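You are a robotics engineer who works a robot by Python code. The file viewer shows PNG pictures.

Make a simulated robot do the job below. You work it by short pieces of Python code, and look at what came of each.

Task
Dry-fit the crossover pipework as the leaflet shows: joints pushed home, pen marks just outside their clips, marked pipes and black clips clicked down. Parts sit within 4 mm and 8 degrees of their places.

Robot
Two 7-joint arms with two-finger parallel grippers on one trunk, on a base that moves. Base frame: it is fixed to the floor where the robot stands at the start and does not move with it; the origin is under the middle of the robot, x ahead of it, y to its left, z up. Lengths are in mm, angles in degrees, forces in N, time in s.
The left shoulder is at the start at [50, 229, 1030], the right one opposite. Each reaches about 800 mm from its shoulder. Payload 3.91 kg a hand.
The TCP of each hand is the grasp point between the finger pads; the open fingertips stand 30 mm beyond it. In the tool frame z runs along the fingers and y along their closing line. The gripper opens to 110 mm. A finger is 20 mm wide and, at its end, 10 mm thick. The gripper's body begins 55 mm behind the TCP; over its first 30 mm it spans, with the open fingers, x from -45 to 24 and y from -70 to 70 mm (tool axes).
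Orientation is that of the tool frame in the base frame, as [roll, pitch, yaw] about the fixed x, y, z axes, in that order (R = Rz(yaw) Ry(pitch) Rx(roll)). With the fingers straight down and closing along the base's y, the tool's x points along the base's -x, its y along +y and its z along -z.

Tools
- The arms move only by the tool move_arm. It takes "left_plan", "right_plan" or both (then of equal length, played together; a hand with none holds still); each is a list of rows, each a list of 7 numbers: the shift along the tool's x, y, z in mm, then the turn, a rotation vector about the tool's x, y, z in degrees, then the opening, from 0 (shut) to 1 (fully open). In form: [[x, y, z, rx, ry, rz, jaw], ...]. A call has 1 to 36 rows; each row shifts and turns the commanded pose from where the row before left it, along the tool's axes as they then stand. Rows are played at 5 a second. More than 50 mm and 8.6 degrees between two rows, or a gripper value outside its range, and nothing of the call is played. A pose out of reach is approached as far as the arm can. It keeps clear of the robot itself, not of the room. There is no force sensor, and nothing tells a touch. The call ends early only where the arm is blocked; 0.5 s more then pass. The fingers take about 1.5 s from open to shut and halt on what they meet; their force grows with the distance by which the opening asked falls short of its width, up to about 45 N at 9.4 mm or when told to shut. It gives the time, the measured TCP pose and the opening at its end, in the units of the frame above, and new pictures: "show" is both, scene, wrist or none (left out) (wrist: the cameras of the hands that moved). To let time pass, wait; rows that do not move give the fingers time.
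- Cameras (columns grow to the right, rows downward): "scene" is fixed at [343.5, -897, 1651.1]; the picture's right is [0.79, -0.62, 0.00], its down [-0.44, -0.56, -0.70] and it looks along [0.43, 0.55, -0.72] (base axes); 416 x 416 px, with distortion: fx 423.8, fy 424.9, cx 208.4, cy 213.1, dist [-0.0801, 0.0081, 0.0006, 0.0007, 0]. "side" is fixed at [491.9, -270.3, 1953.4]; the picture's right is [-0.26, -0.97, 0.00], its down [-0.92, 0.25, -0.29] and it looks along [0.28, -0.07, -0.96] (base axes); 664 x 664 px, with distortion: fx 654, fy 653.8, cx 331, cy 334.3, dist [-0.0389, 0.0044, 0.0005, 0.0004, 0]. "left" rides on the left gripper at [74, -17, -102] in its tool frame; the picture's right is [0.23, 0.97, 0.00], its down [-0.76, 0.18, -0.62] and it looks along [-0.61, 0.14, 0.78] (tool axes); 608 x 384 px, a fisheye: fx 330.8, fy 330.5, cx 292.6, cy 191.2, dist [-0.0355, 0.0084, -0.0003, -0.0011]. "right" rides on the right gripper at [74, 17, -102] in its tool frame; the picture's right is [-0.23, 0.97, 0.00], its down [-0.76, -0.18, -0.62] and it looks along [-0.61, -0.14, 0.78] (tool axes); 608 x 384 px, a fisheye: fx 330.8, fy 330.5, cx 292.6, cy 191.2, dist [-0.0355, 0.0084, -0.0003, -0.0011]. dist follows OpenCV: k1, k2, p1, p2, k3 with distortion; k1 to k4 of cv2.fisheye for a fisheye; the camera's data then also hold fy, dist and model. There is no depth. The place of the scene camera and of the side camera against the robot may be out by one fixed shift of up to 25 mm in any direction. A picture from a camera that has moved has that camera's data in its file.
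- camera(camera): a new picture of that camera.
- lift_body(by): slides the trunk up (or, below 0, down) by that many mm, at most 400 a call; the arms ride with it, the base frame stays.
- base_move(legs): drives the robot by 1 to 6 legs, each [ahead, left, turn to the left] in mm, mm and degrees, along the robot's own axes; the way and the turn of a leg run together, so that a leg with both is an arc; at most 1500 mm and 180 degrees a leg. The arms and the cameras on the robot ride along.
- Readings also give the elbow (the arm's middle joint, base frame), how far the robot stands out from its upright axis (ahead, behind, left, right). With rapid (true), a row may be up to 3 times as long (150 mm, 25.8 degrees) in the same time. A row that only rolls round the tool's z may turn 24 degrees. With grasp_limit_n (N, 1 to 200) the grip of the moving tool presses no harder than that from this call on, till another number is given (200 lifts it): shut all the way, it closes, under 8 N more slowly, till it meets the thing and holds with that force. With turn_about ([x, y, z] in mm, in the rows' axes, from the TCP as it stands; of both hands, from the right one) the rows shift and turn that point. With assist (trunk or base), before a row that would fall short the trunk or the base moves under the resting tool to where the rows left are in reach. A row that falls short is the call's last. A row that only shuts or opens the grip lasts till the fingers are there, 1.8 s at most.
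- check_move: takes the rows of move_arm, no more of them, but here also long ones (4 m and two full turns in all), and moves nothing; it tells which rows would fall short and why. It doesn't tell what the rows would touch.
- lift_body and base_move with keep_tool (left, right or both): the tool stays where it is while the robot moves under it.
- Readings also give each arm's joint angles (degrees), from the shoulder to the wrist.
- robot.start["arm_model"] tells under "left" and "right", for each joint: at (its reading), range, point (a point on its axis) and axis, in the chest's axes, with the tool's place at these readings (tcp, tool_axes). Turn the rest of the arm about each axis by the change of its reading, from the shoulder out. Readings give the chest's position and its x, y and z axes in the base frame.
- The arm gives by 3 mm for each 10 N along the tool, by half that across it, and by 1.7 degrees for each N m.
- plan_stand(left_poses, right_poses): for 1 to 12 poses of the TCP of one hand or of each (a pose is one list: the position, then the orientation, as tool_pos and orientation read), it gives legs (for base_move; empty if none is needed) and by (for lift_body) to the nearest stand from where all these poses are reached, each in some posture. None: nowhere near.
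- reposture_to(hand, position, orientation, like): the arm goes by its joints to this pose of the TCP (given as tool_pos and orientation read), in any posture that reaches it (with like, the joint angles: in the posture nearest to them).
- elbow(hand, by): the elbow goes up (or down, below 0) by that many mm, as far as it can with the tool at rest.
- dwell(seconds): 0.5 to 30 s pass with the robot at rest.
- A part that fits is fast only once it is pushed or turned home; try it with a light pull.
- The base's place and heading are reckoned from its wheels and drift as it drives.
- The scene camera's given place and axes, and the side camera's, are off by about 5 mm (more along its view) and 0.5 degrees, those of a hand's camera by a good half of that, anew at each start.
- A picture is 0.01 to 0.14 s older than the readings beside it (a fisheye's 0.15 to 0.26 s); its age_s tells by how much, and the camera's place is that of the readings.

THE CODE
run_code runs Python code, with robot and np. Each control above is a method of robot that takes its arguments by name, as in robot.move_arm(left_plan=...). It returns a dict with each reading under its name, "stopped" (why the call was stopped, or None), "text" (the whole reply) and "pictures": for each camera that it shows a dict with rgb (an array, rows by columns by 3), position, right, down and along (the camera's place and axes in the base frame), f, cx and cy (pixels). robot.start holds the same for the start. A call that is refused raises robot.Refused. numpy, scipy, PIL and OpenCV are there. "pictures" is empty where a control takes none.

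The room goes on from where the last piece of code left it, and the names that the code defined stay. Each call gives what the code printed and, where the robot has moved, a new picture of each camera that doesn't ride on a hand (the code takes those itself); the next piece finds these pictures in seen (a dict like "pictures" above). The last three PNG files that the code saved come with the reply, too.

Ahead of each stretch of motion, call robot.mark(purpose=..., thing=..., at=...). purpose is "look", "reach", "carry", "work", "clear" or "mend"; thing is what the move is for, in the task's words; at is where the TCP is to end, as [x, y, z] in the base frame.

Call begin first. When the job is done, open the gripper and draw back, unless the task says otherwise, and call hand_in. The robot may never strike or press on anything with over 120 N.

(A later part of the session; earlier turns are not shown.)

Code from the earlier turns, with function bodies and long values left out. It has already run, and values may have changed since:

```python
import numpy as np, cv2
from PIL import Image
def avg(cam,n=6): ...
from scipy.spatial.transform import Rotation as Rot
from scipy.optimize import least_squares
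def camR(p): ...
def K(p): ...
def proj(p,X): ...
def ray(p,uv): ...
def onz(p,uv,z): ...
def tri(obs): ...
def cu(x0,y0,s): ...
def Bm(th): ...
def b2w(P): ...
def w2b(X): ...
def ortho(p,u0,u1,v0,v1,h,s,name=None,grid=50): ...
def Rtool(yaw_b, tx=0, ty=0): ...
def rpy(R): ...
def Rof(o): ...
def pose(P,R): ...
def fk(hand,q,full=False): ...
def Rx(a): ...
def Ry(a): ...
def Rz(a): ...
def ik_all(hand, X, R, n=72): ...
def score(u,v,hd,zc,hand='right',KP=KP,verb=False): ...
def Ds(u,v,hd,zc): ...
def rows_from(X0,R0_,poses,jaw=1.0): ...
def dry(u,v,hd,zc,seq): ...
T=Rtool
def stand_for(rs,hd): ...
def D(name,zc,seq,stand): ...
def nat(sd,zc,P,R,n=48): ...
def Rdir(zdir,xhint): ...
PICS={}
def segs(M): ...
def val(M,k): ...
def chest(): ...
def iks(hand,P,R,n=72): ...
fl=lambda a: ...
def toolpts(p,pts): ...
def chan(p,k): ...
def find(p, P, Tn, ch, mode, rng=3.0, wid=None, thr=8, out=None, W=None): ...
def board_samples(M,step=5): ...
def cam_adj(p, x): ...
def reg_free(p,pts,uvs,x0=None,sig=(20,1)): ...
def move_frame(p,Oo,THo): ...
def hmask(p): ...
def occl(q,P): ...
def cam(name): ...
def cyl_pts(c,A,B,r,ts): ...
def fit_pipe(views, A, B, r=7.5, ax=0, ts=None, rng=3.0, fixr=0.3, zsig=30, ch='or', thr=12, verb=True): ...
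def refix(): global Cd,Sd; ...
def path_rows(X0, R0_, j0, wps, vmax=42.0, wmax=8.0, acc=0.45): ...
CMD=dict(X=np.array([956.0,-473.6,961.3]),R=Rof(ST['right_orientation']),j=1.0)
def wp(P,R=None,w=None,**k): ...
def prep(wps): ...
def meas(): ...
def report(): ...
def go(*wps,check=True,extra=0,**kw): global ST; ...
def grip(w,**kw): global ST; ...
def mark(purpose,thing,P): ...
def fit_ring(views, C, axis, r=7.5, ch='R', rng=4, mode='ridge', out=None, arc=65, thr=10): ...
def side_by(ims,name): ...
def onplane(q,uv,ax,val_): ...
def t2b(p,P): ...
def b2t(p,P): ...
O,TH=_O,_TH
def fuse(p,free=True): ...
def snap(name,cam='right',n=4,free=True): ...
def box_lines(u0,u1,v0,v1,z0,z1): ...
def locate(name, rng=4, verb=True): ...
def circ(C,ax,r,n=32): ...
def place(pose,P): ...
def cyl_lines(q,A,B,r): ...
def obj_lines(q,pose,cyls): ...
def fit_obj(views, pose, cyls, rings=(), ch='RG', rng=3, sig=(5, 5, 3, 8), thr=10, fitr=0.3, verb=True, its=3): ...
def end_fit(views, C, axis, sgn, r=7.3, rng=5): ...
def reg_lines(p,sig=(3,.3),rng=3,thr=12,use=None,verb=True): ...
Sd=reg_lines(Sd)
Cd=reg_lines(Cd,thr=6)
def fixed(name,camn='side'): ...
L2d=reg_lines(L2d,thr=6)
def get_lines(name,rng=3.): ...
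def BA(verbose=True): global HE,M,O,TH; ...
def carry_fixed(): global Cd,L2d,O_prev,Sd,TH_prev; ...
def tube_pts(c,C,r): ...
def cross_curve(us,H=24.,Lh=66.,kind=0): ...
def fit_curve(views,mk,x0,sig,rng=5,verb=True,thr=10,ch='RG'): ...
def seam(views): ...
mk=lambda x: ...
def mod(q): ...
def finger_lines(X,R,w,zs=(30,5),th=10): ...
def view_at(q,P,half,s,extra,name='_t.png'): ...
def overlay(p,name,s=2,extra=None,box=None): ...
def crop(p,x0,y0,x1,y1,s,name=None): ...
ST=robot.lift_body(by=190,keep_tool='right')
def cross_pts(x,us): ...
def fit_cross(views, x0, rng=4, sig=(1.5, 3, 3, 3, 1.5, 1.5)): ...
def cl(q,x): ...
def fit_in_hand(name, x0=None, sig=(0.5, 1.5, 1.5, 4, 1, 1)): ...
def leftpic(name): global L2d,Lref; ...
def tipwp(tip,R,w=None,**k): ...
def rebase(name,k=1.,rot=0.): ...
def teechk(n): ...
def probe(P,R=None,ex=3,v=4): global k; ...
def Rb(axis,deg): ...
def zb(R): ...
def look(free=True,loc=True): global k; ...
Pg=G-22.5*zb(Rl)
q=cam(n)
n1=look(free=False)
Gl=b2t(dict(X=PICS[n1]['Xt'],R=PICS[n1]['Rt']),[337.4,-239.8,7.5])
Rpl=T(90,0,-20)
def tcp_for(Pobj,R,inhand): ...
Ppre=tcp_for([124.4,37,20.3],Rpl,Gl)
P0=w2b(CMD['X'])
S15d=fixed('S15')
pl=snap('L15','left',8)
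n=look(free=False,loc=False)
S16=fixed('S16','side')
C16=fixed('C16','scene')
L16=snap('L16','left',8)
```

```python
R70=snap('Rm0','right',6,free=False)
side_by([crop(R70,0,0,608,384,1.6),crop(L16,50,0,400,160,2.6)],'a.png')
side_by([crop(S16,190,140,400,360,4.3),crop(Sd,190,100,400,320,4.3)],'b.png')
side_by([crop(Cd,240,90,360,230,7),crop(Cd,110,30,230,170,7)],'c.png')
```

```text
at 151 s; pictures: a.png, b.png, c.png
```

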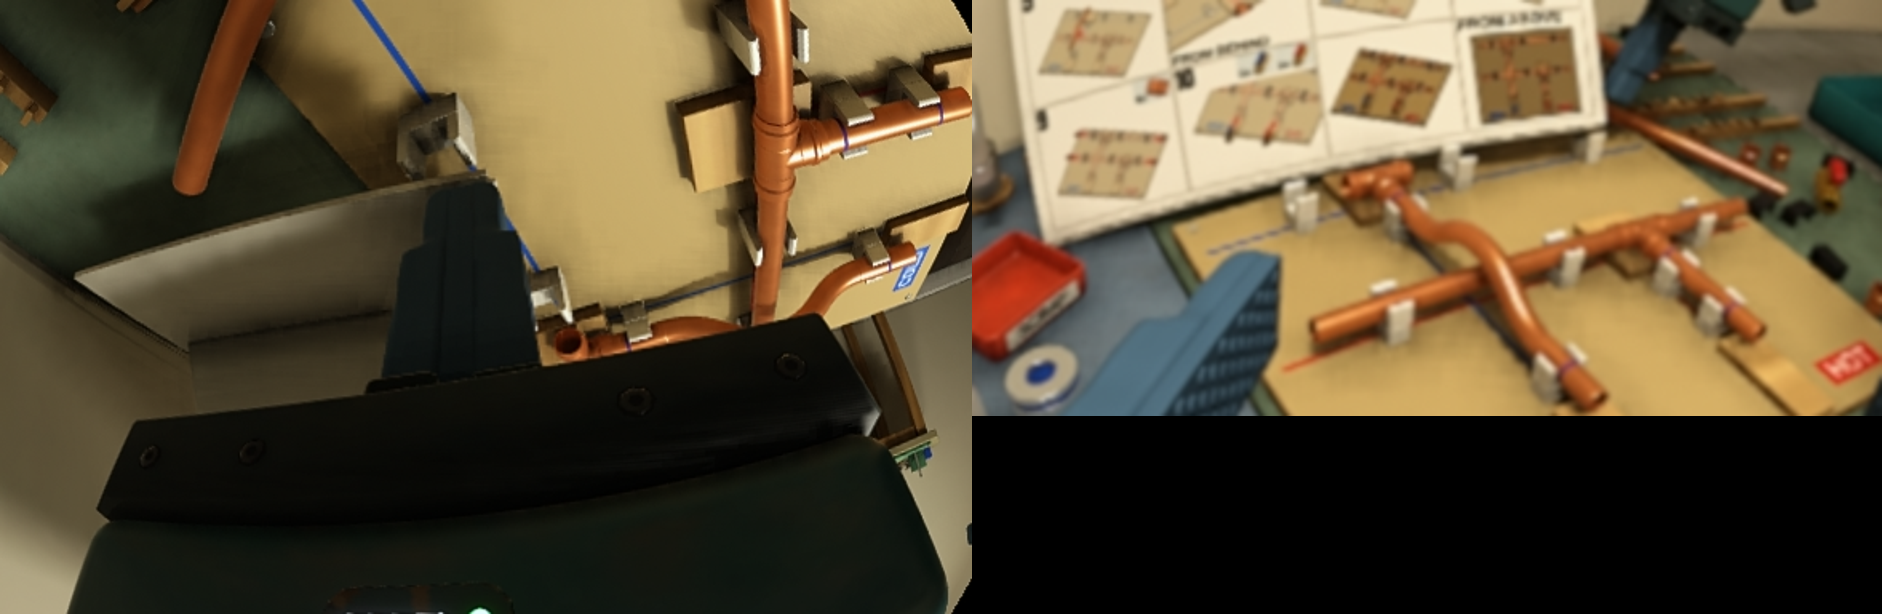

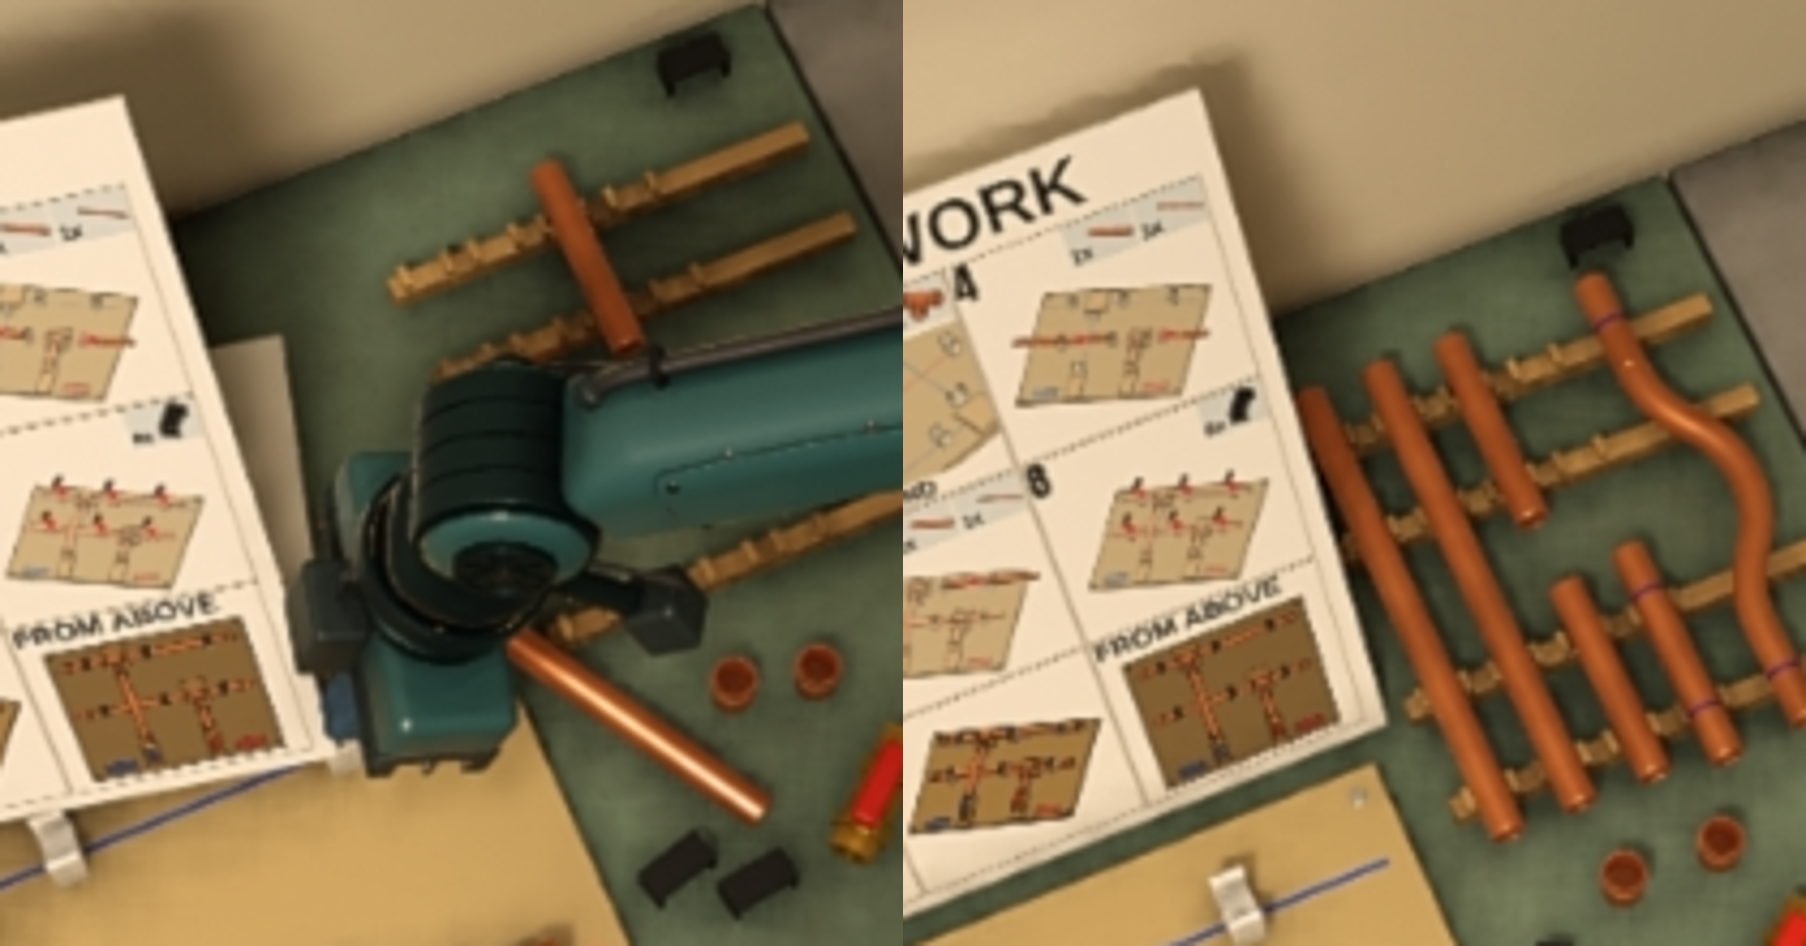

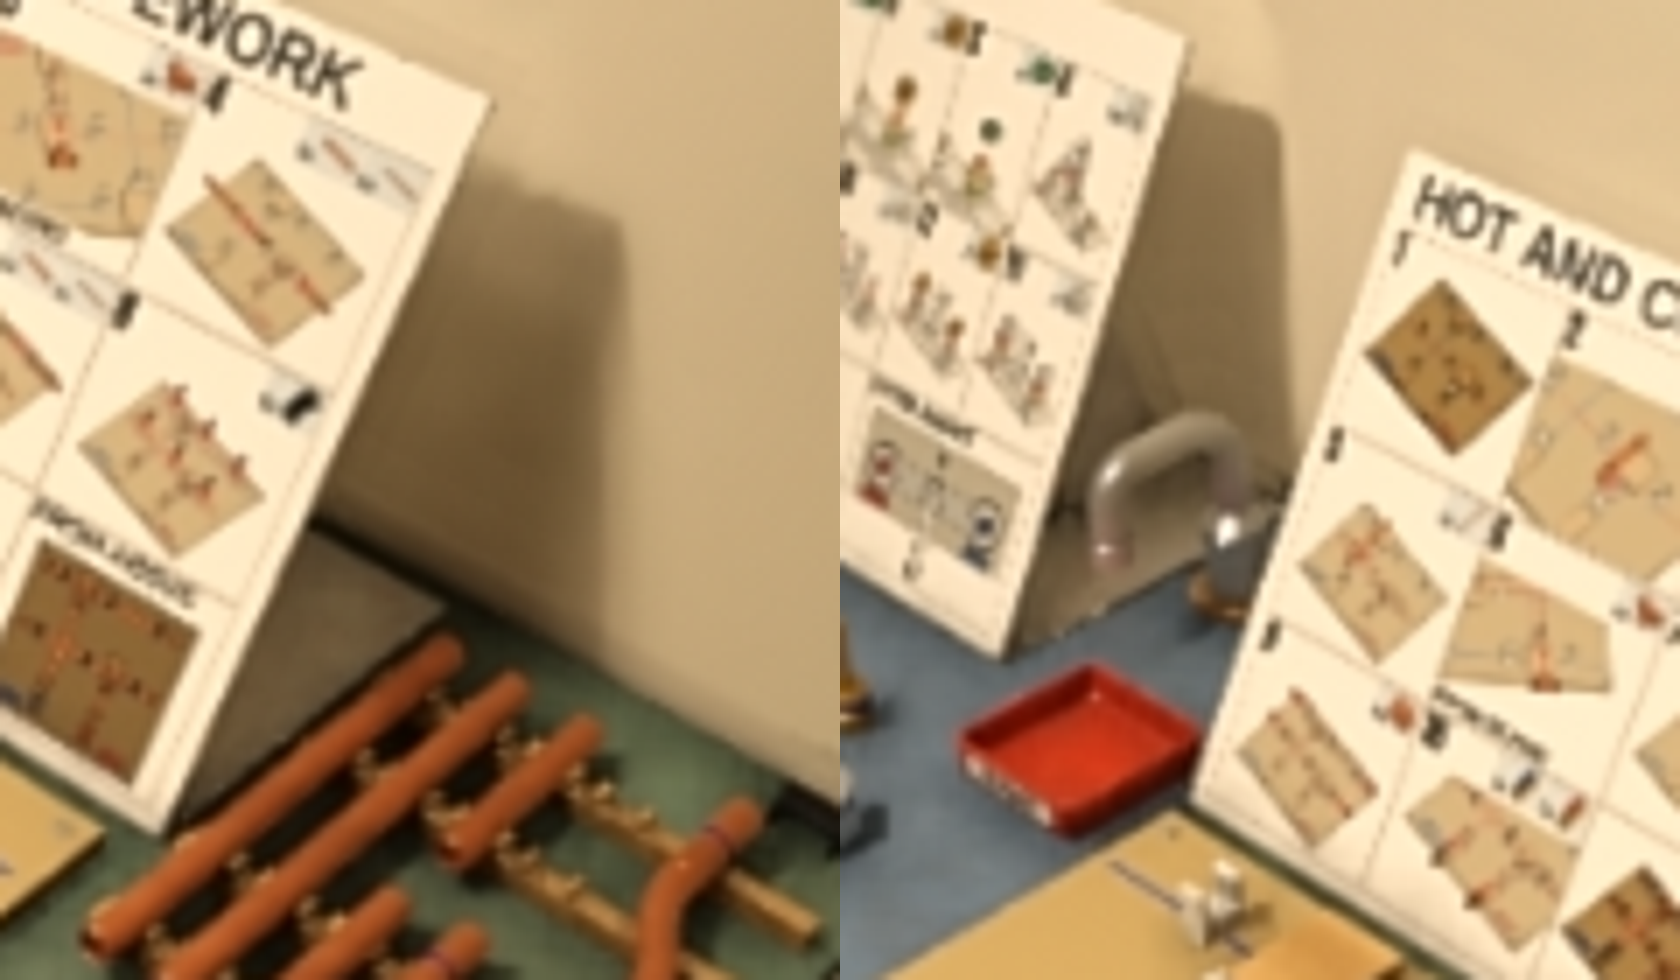

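```python
def leaf_pts(g):
    W,Lp,al,D=g
    t=np.array([np.sin(al),0,np.cos(al)])*Lp
    return dict(BR=np.array([0,-W/2,0.]),BL=np.array([0,W/2,0.]),TR=t+[0,-W/2,0],TL=t+[0,W/2,0],KR=np.array([D,-W/2,0.]),KL=np.array([D,W/2,0.]))
def leaf_world(g,x):
    R=Rot.from_rotvec(np.radians(x[3:])).as_matrix(); return {n:R@p+x[:3] for n,p in leaf_pts(g).items()}
side_by([crop(Sd,0,190,120,380,5),crop(S16,0,190,120,380,5),crop(C16,160,20,290,150,6)],'a.png')
Rm0=cam('Rm0')
L16d=leftpic('L16')
o0=[(Sd,'TR',(190+(1199-903)/4.3-.5,100+89/4.3-.5)),(Sd,'BR',(190+(1385-903)/4.3-.5,100+725/4.3-.5)),(Sd,'BL',(87,354)),
    (Cd,'TR',(240+492/7-.5,90+97/7-.5)),(Cd,'BR',(240+161/7-.5,90+835/7-.5)),(Cd,'KR',(240+446/7-.5,90+607/7-.5)),(Cd,'TL',(110+(1412-840)/7-.5,30+148/7-.5)),(Cd,'BL',(110+(1193-840)/7-.5,30+802/7-.5))]
o1=[(S16,'TR',(218.3,161.8)),(S16,'KR',(254.8,217.4)),(S16,'BL',(41,359.5)),(C16,'TL',(181.8,41.8)),(C16,'TR',(265.5,85)),(L16d,'BL',(76.8,93)),(L16d,'BR',(293,48.7)),(Rm0,'KR',(46.5,170.5)),(Rm0,'BR',(309.5,110))]
def res(x):
    g=x[:4]; x0=np.r_[x[4],x[5],-10,0,0,x[6]]; x1=x[7:]
    r=[]
    for o,xx in ((o0,x0),(o1,x1)):
        Pw=leaf_world(g,xx)
        for p,n,uv in o: r+=list(proj(p,b2w(Pw[n]))[0]-uv)
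    return np.array(r)
s=least_squares(res,[416,308,.52,160,183,-5,0,150,80,10,0,0,-8],loss='soft_l1'); print(s.x.round(2)); print(s.fun.reshape(-1,2).round(1).tolist())
LG=s.x[:4]; LX0=np.r_[s.x[4],s.x[5],-10,0,0,s.x[6]]; LX1=s.x[7:]
for n in leaf_pts(LG): print(n,leaf_world(LG,LX0)[n].round(1),leaf_world(LG,LX1)[n].round(1))
def leaf_lines(g,x):
    P=leaf_world(g,x); return [np.linspace(P[a],P[b],30) for a,b in (('BR','BL'),('BR','TR'),('TR','TL'),('TL','BL'),('BR','KR'),('KR','KL'),('KL','BL'))]
side_by([overlay(Rm0,None,1.5,leaf_lines(LG,LX1)),overlay(L16d,None,1.5,leaf_lines(LG,LX1))],'b.png')
side_by([overlay(S16,None,2,leaf_lines(LG,LX1),(0,60,440,500)),overlay(C16,None,2.1,leaf_lines(LG,LX1))],'c.png')
```

```text
reg [0.25, 0.02, 0.03, 0.0, -0.03, -0.0] 152 0.128
[419.8 302.6   0.5 193.6 186.9  -3.6  -0.  158.3  84.   16.8  -6.2   1.9 -14.3]
[[-0.2, 0.4], [0.2, -0.4], [-0.2, -0.2], [-0.1, 0.3], [-0.0, 0.6], [0.3, -0.4], [-0.3, 0.0], [0.3, 0.3], [-0.6, -0.0], [-0.3, 0.3], [-0.9, -0.4], [0.3, -0.9], [0.4, 0.2], [1.9, 0.5], [-0.1, -1.2], [0.1, 0.2], [0.2, -0.6]]
BR [ 186.8 -213.5  -10. ] [ 106.8 -118.1   40.1]
BL [186.9 206.3 -10. ] [209.8 286.1  -6.4]
TR [ 334.6 -213.5  254. ] [ 262.  -127.8  299.6]
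TL [334.7 206.2 254. ] [365.  276.4 253.1]
KR [ 380.5 -213.5  -10. ] [ 294.3 -166.3   36.4]
KL [380.5 206.2 -10. ] [397.2 238.  -10.1]
at 151 s; pictures: a.png, b.png, c.png
```

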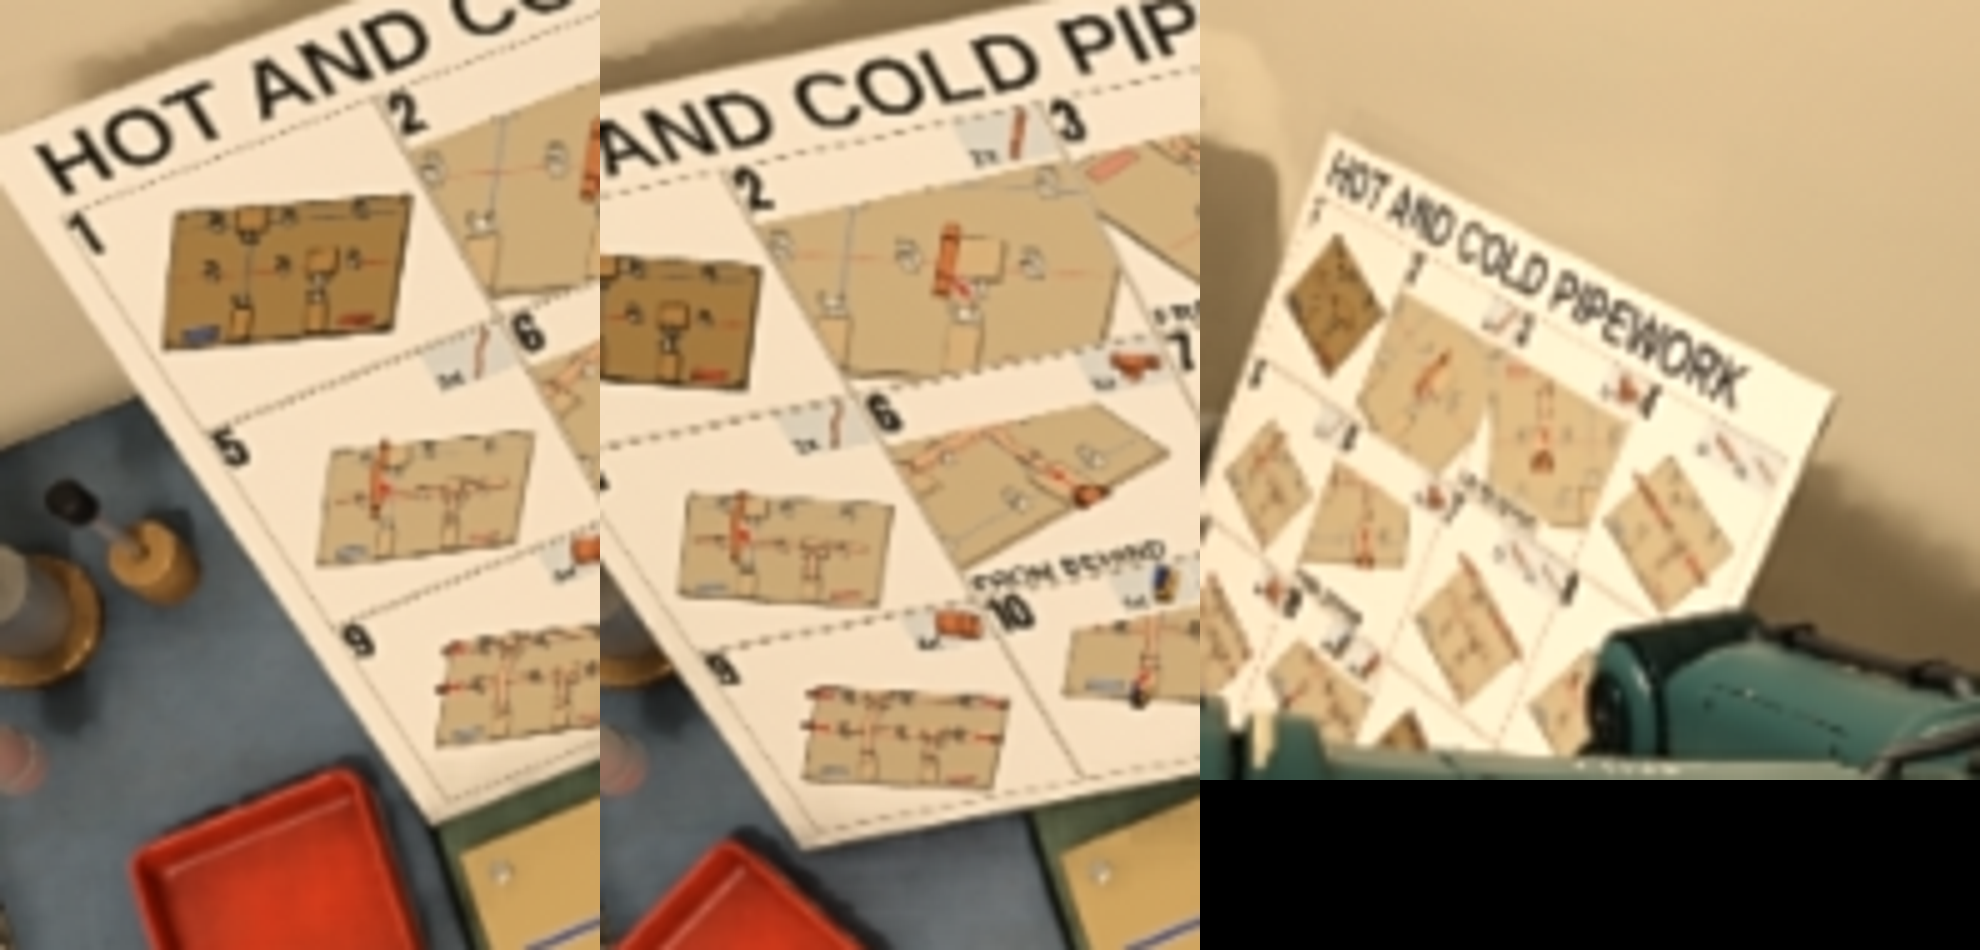

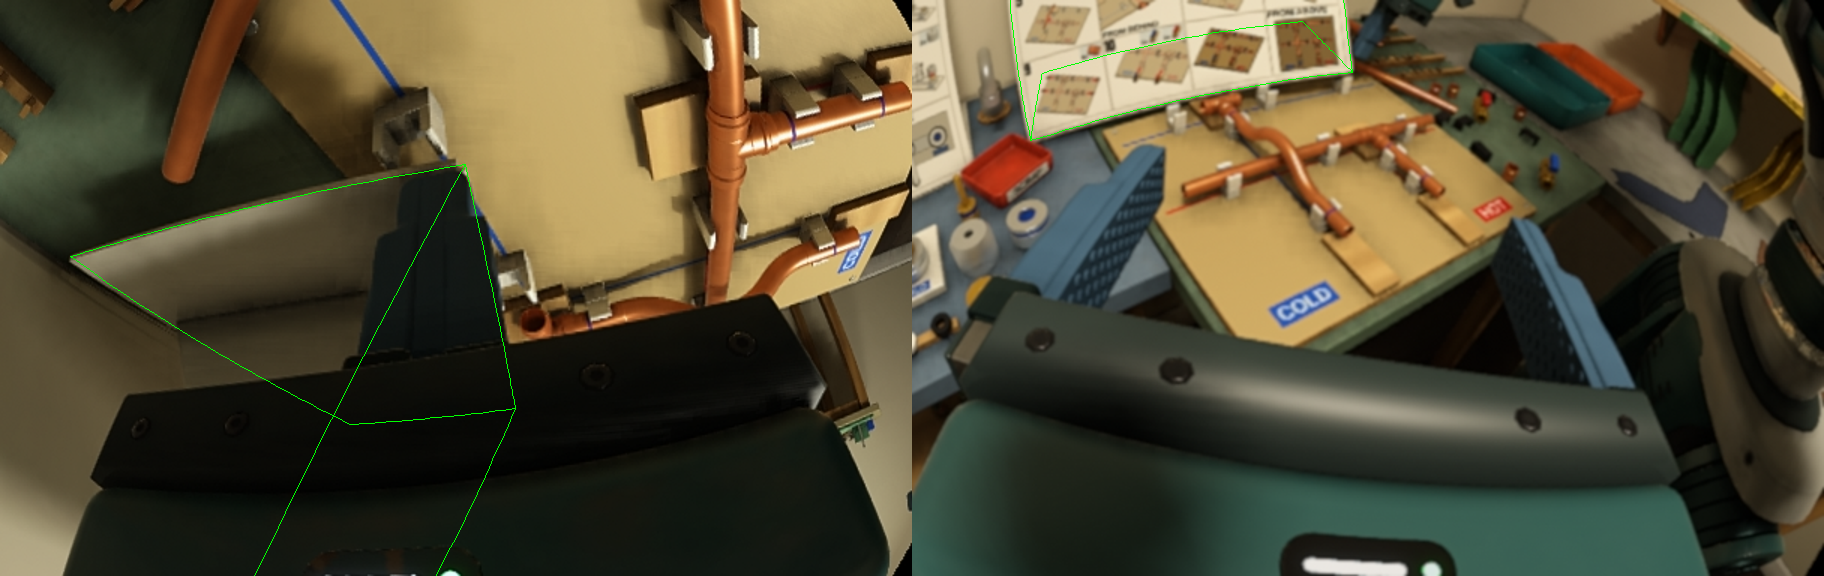

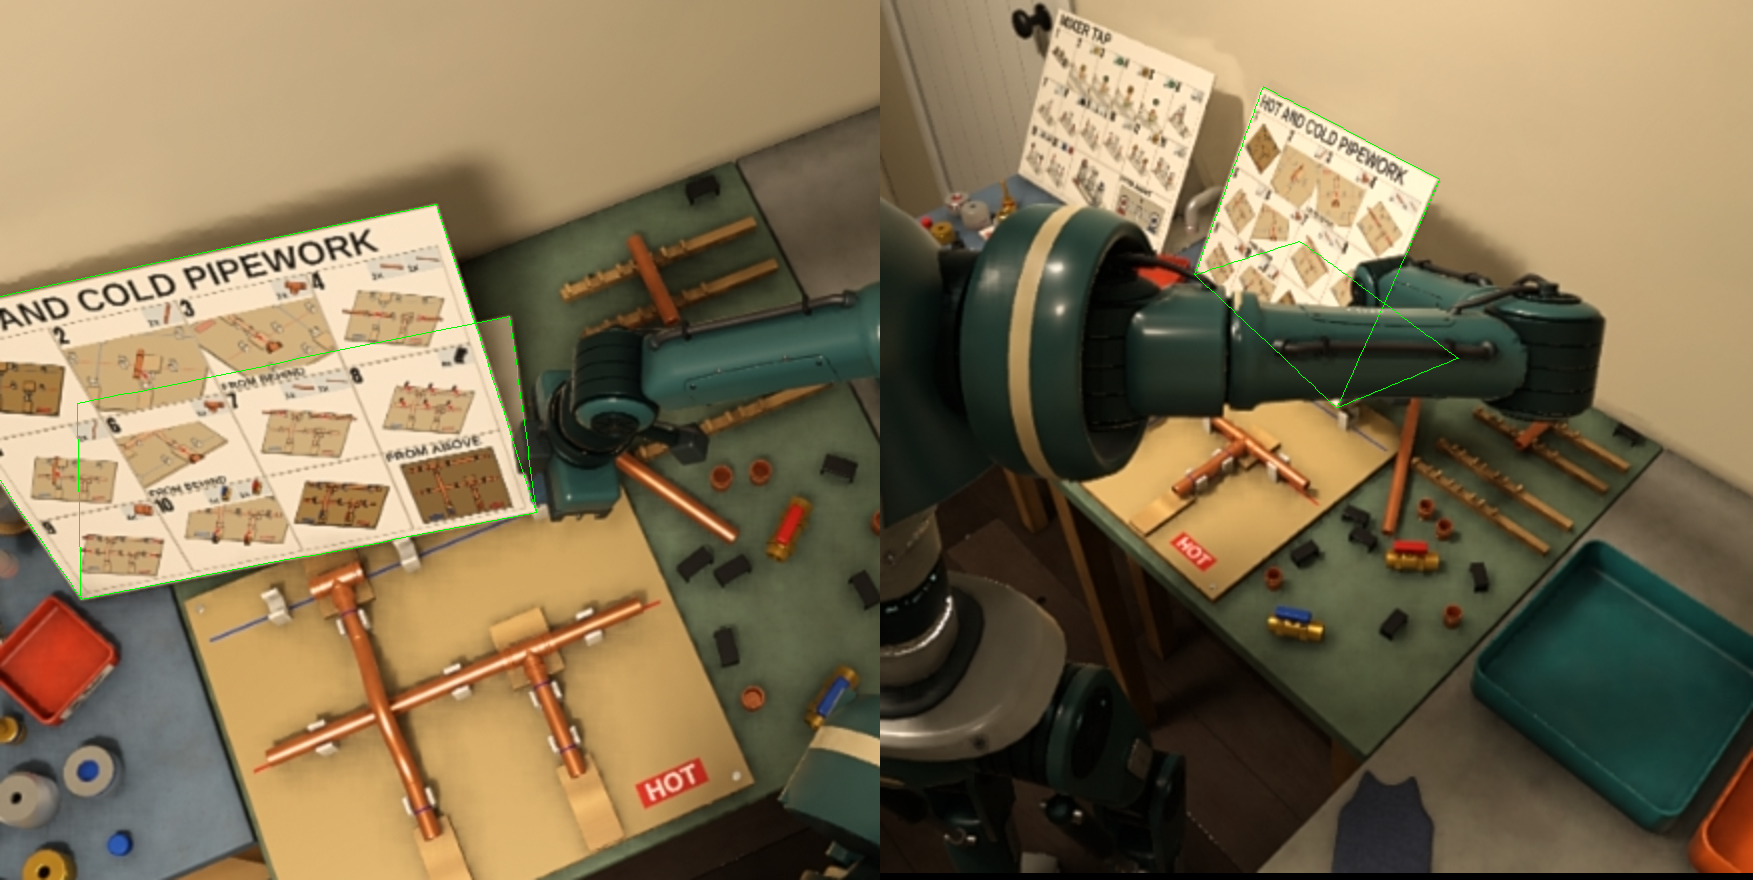

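```python
Rb_=Bm(TH).T@CMD['R']; print(Rb_.round(3)); tcp=w2b(CMD['X']); print(tcp, tcp+30*Rb_[:,2])
def bright(im,g=2.2):
    a=np.asarray(im).astype(float)/255; return Image.fromarray((255*a**(1/g)).astype(np.uint8))
Rn=snap('Rm1','right',12,free=False)
bright(crop(Rn,200,40,400,260,5),1.8).save('a.png')
Ln=snap('Lm1','left',12)
bright(crop(Ln,250,0,370,80,12),1.4).save('b.png')
Sn=snap('Sm1','side',10)
bright(crop(Sn,230,240,320,340,10),1.5).save('c.png')
Pw=leaf_world(LG,LX1)
for z in (0,.05,.1,.15,.2,.3,.4,.5):
    p=Pw['BR']+z*(Pw['TR']-Pw['BR']); print(p.round(1),'tool',((p-tcp)@Rb_).round(1))
```

```text
[[-0.2 -1.   0.1]
 [-0.9  0.2  0.3]
 [-0.3 -0.  -0.9]]
[ 111.2 -136.4   91.1] [ 113.6 -127.1   62.7]
[ 106.8 -118.1   40.1] tool [ 0.4  8.9 53.7]
[ 114.5 -118.6   53. ] tool [-5.   1.1 41.9]
[ 122.3 -119.1   66. ] tool [-10.3  -6.7  30.1]
[ 130.1 -119.6   79. ] tool [-15.6 -14.5  18.3]
[ 137.8 -120.1   92. ] tool [-20.9 -22.3   6.4]
[ 153.4 -121.   117.9] tool [-31.6 -37.9 -17.2]
[ 168.9 -122.   143.9] tool [-42.2 -53.5 -40.8]
[ 184.4 -123.   169.8] tool [-52.9 -69.1 -64.4]
at 151 s; pictures: a.png, b.png, c.png
```

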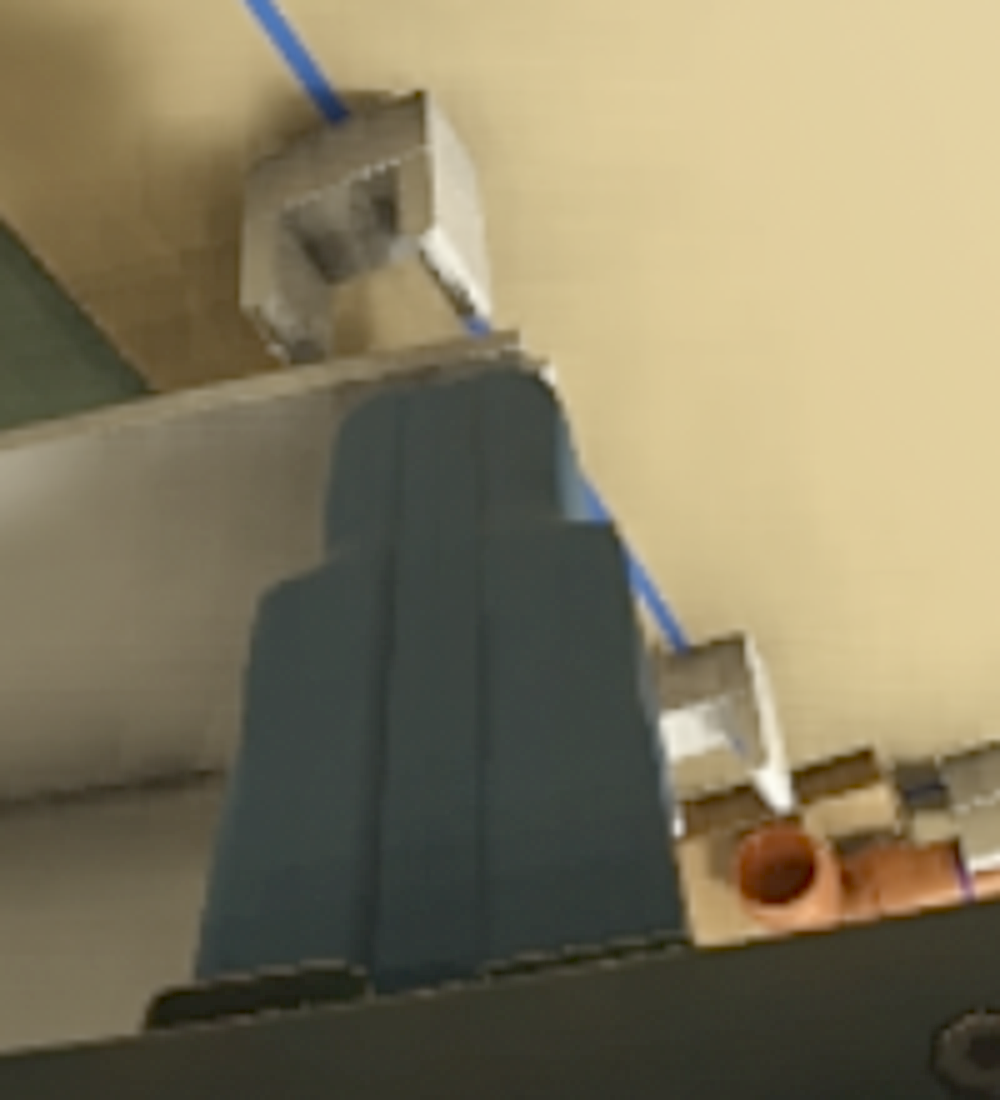

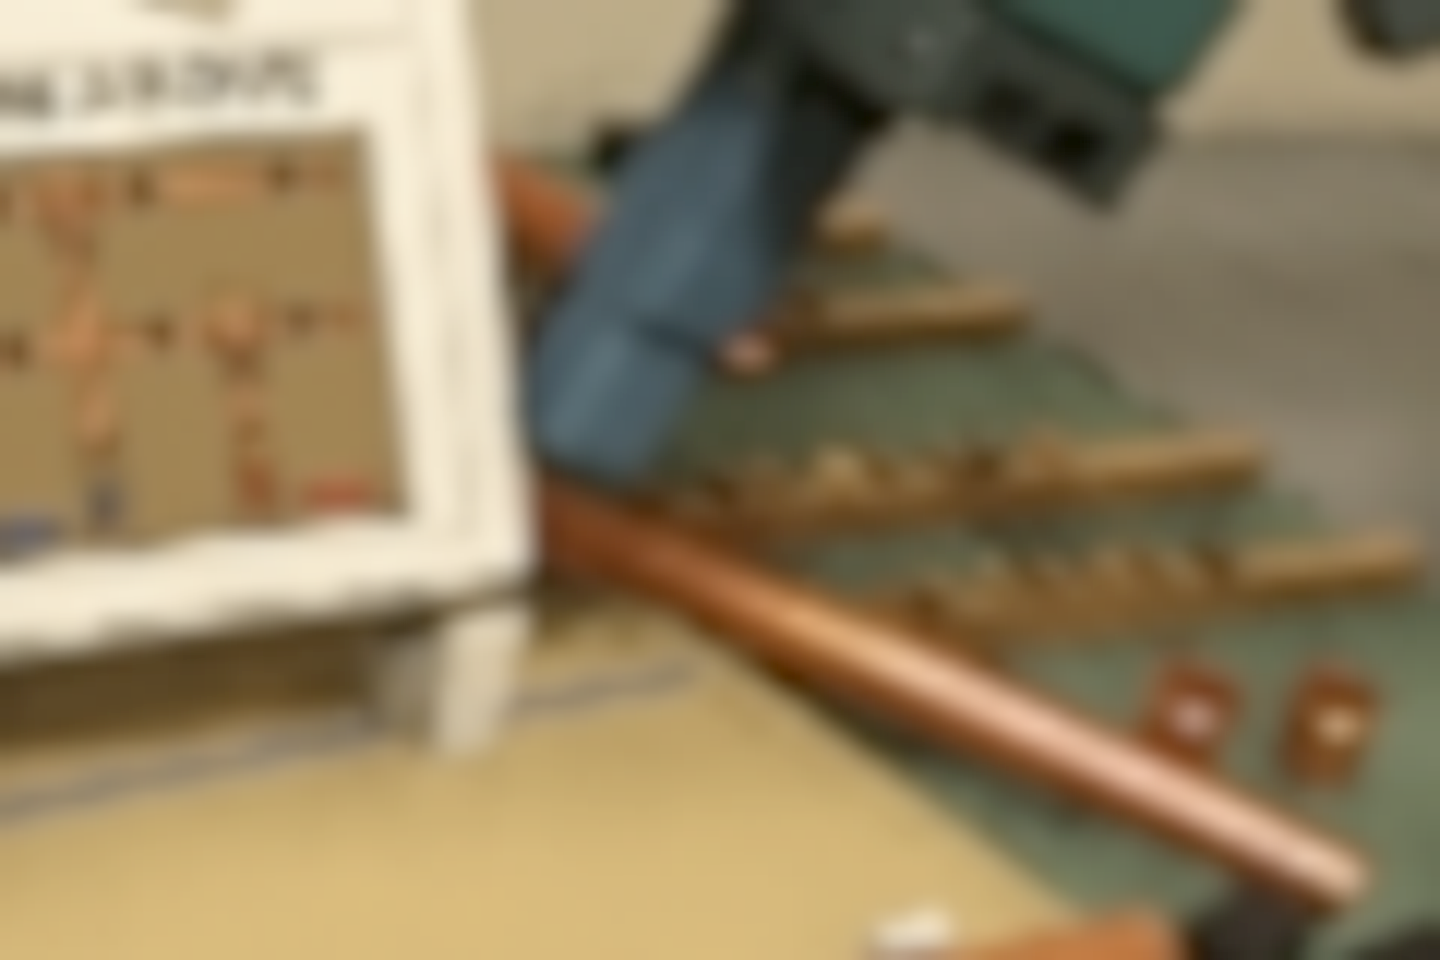

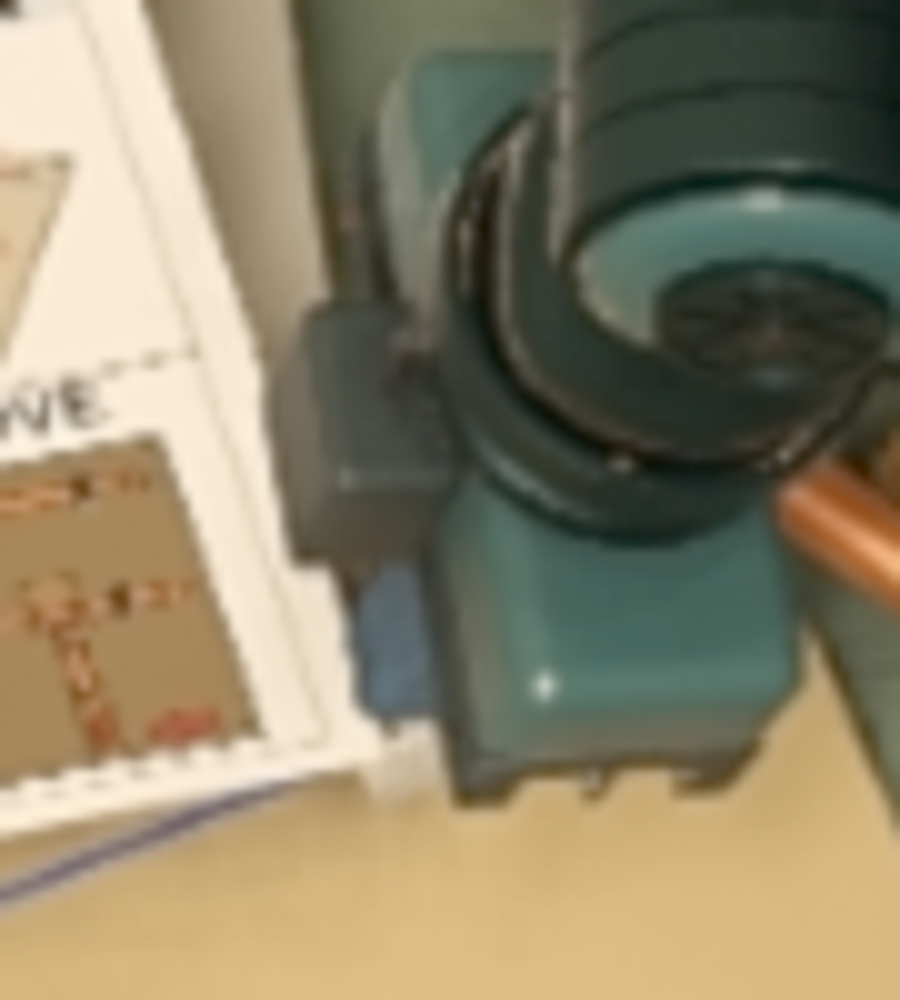

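```python
side_by([ortho(Sd,0,400,180,480,-12,2.2),ortho(S16,0,400,180,480,-12,2.2)],'a.png')
side_by([crop(L2d,0,0,180,200,5),crop(L16d,0,0,180,200,5)],'b.png')
side_by([ortho(S16,-30,300,-330,-100,3,2.6),ortho(C16,-30,300,-330,-100,3,2.6),ortho(Rm0,-30,300,-330,-100,3,2.6)],'c.png')
```

```text
at 151 s; pictures: a.png, b.png, c.png
```

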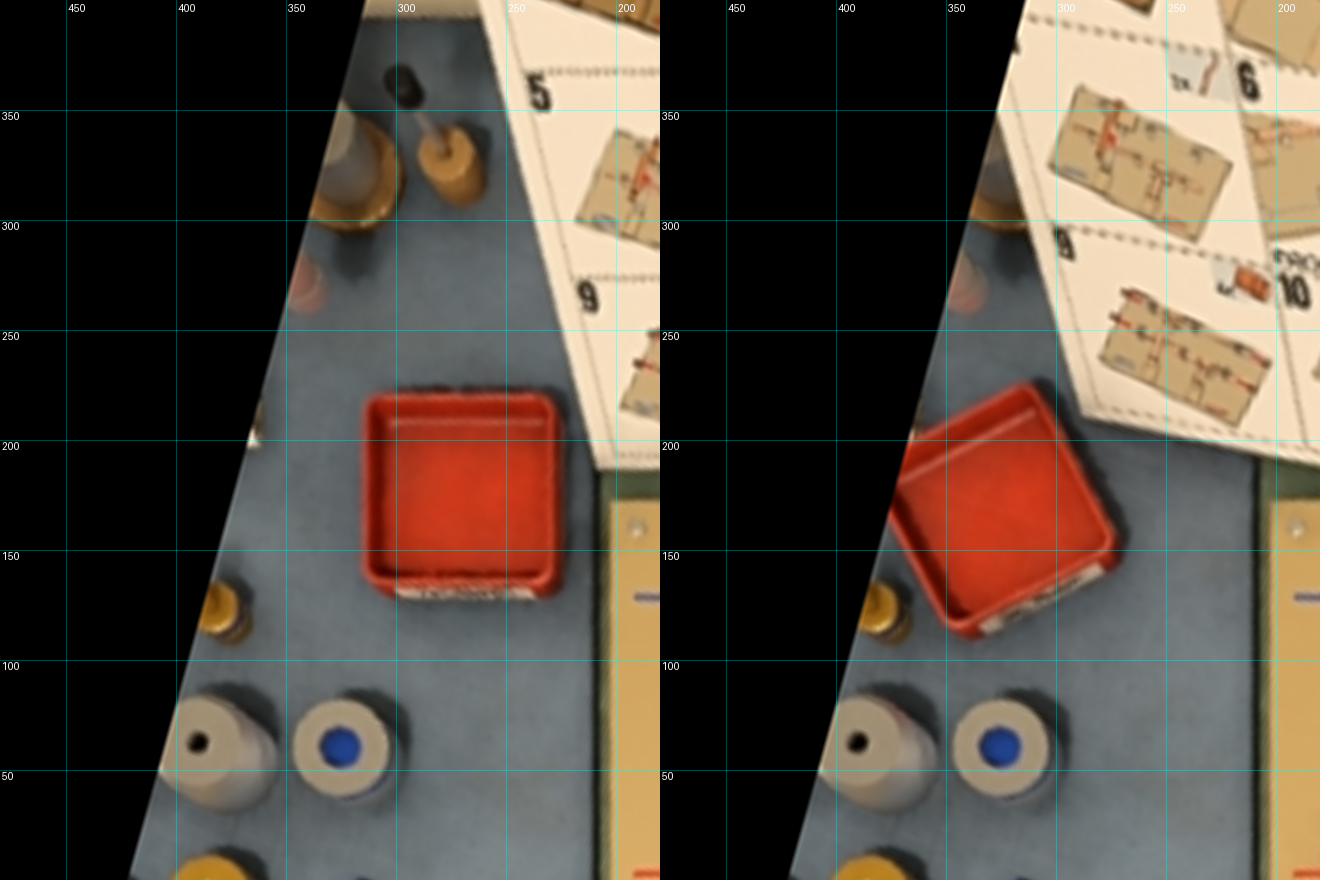

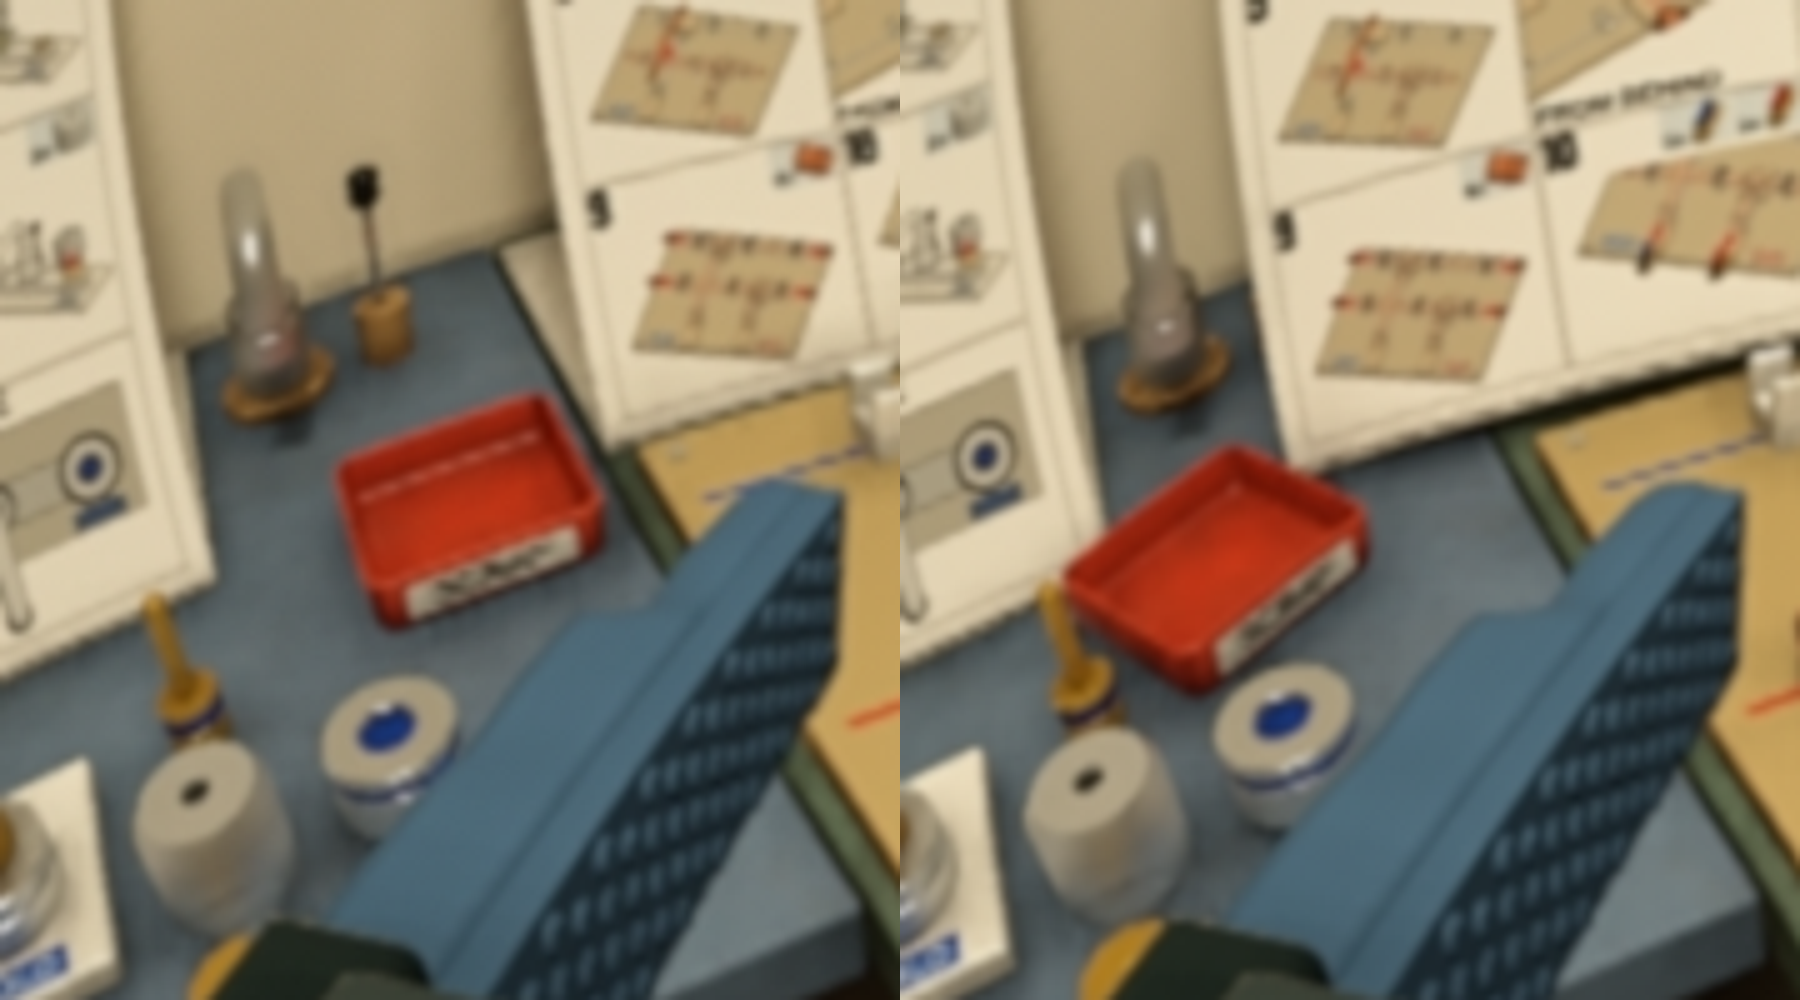

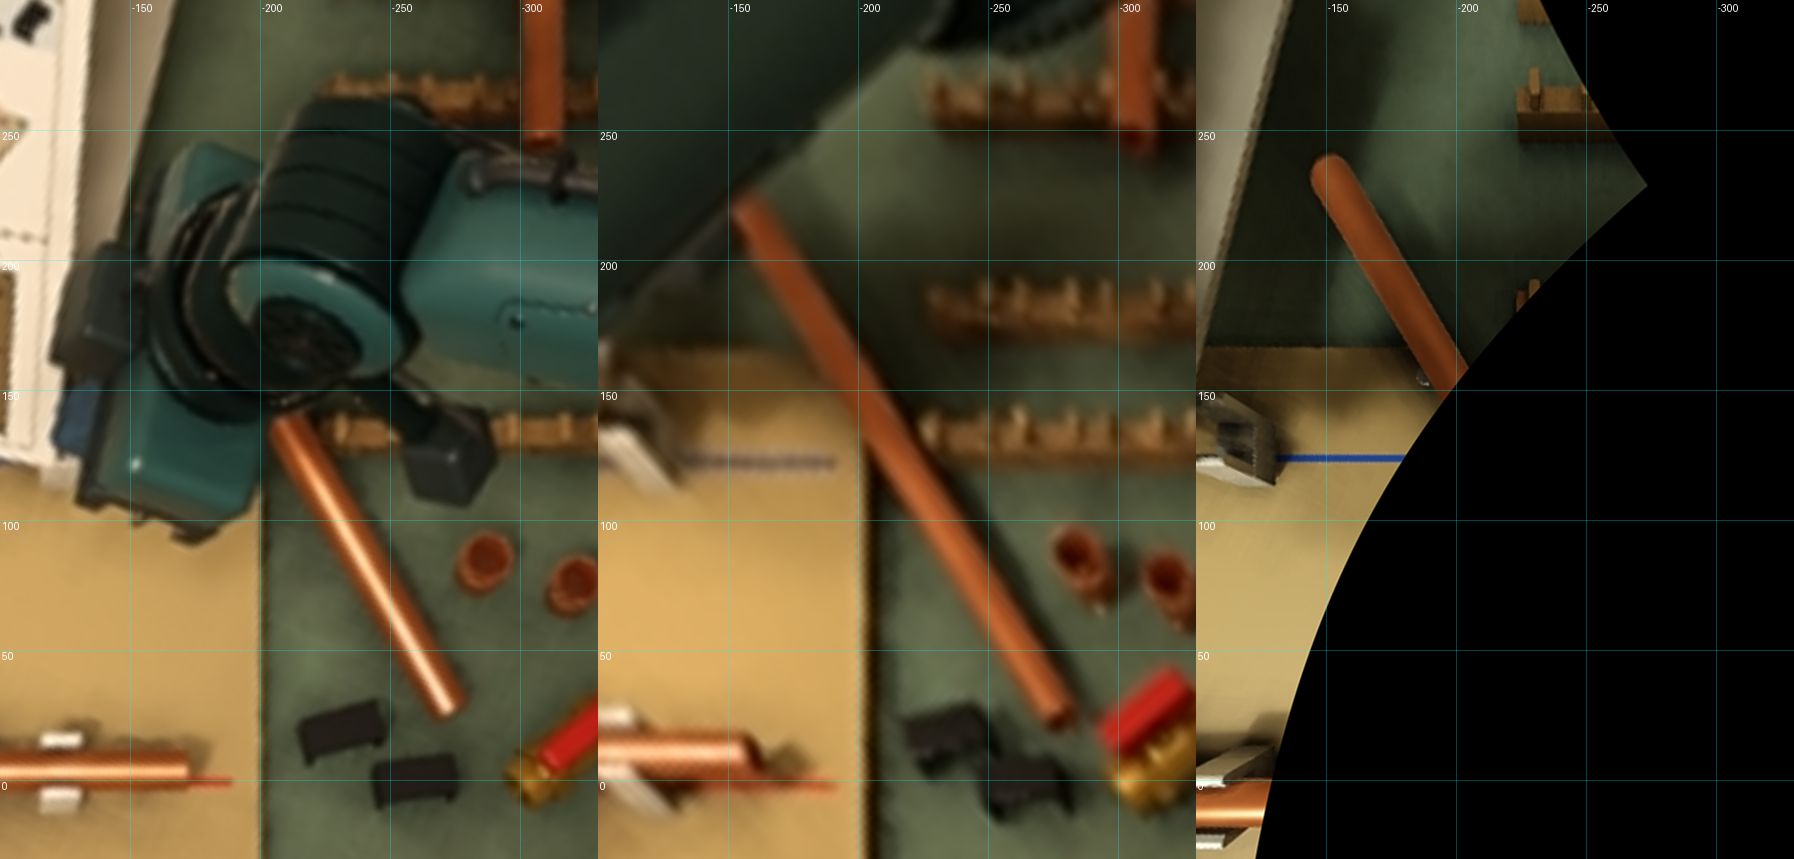

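```python
A_,B_=fit_pipe([(S16,.3),(C16,.5),(Rm0,.4)],[28,-273,-4.5],[222,-160,15],ax=0,ch='RG',zsig=30,rng=4)
print({k_:v for k_,v in ST.items() if k_ not in('pictures','text')})
print(robot.start['arm_model']['right'])
```

```text
[  28.   -275.04   -4.6 ] [ 222.   -156.4    14.85] r 7.34 n [27, 46, 18] med 0.23
{'stopped': 'stopped in row 16 (right hand): the arm was blocked; the commanded pose is now the measured one', 't': 149.8, 'left_tool_pos': [462.4, 46.5, 1060.3], 'left_orientation': [-179.6, -78.0, -33.7], 'left_grip_width': 110.0, 'left_joint angles': [57.6, 82.0, -91.3, 122.2, -5.4, 32.8, -118.3], 'left_elbow': [39.2, 139.8, 1233.9], 'right_tool_pos': [891.4, -278.2, 921.1], 'right_orientation': [-179.4, 18.7, -94.0], 'right_grip_width': 0.0, 'right_joint angles': [65.3, 75.6, -92.9, 104.5, 80.1, -47.3, -12.0], 'right_elbow': [800.4, -596.4, 1228.0], "right joints allow a turn about the tool's z of": [180.0, -160.0], 'trunk travel left (down, up)': [-489.0, 14.0], 'robot x, y, heading': [337.4, -316.8, 44.1], 'stands out': [466.0, 295.0, 595.0, 585.0], 'chest position': [336.6, -315.7, 1267.8], 'chest axes': [[0.7182, 0.6958, 0.0001], [-0.6958, 0.7182, 0.0001], [0.0, -0.0001, 1.0]], 'stopped in row 16 (right hand)': 'the arm was blocked; the commanded pose is now the measured one'}
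{'at': [2.11, 127.88, 33.51, 93.74, -44.76, 115.16, -154.48], 'range': [[-66.0, 170.0], [-23.0, 147.0], [-147.0, 147.0], [2.0, 144.0], [-164.0, 164.0], [-115.0, 115.0], [-172.0, 172.0]], 'point': [[50.0, -164.6, 0.0], [50.0, -229.0, 0.0], [47.9, -302.4, 57.1], [59.3, -466.9, 199.5], [138.4, -444.8, 253.2], [305.0, -365.3, 339.9], [305.0, -365.3, 284.9]], 'axis': [[0.0, -1.0, 0.0], [-0.9993, 0.0, -0.0368], [-0.0226, -0.7893, 0.6136], [-0.5759, 0.5119, 0.6374], [0.8169, 0.3896, 0.4252], [-0.4305, 0.9026, 0.0001], [0.0, 0.0001, -1.0]], 'slides': [False, False, False, False, False, False, False], 'tcp': [305.0, -365.3, 149.9], 'tool_axes': [[-1.0, 0.0003, 0.0], [0.0003, 1.0, 0.0001], [0.0, 0.0001, -1.0]]}
at 151 s; pictures: none, as the robot has not moved
```

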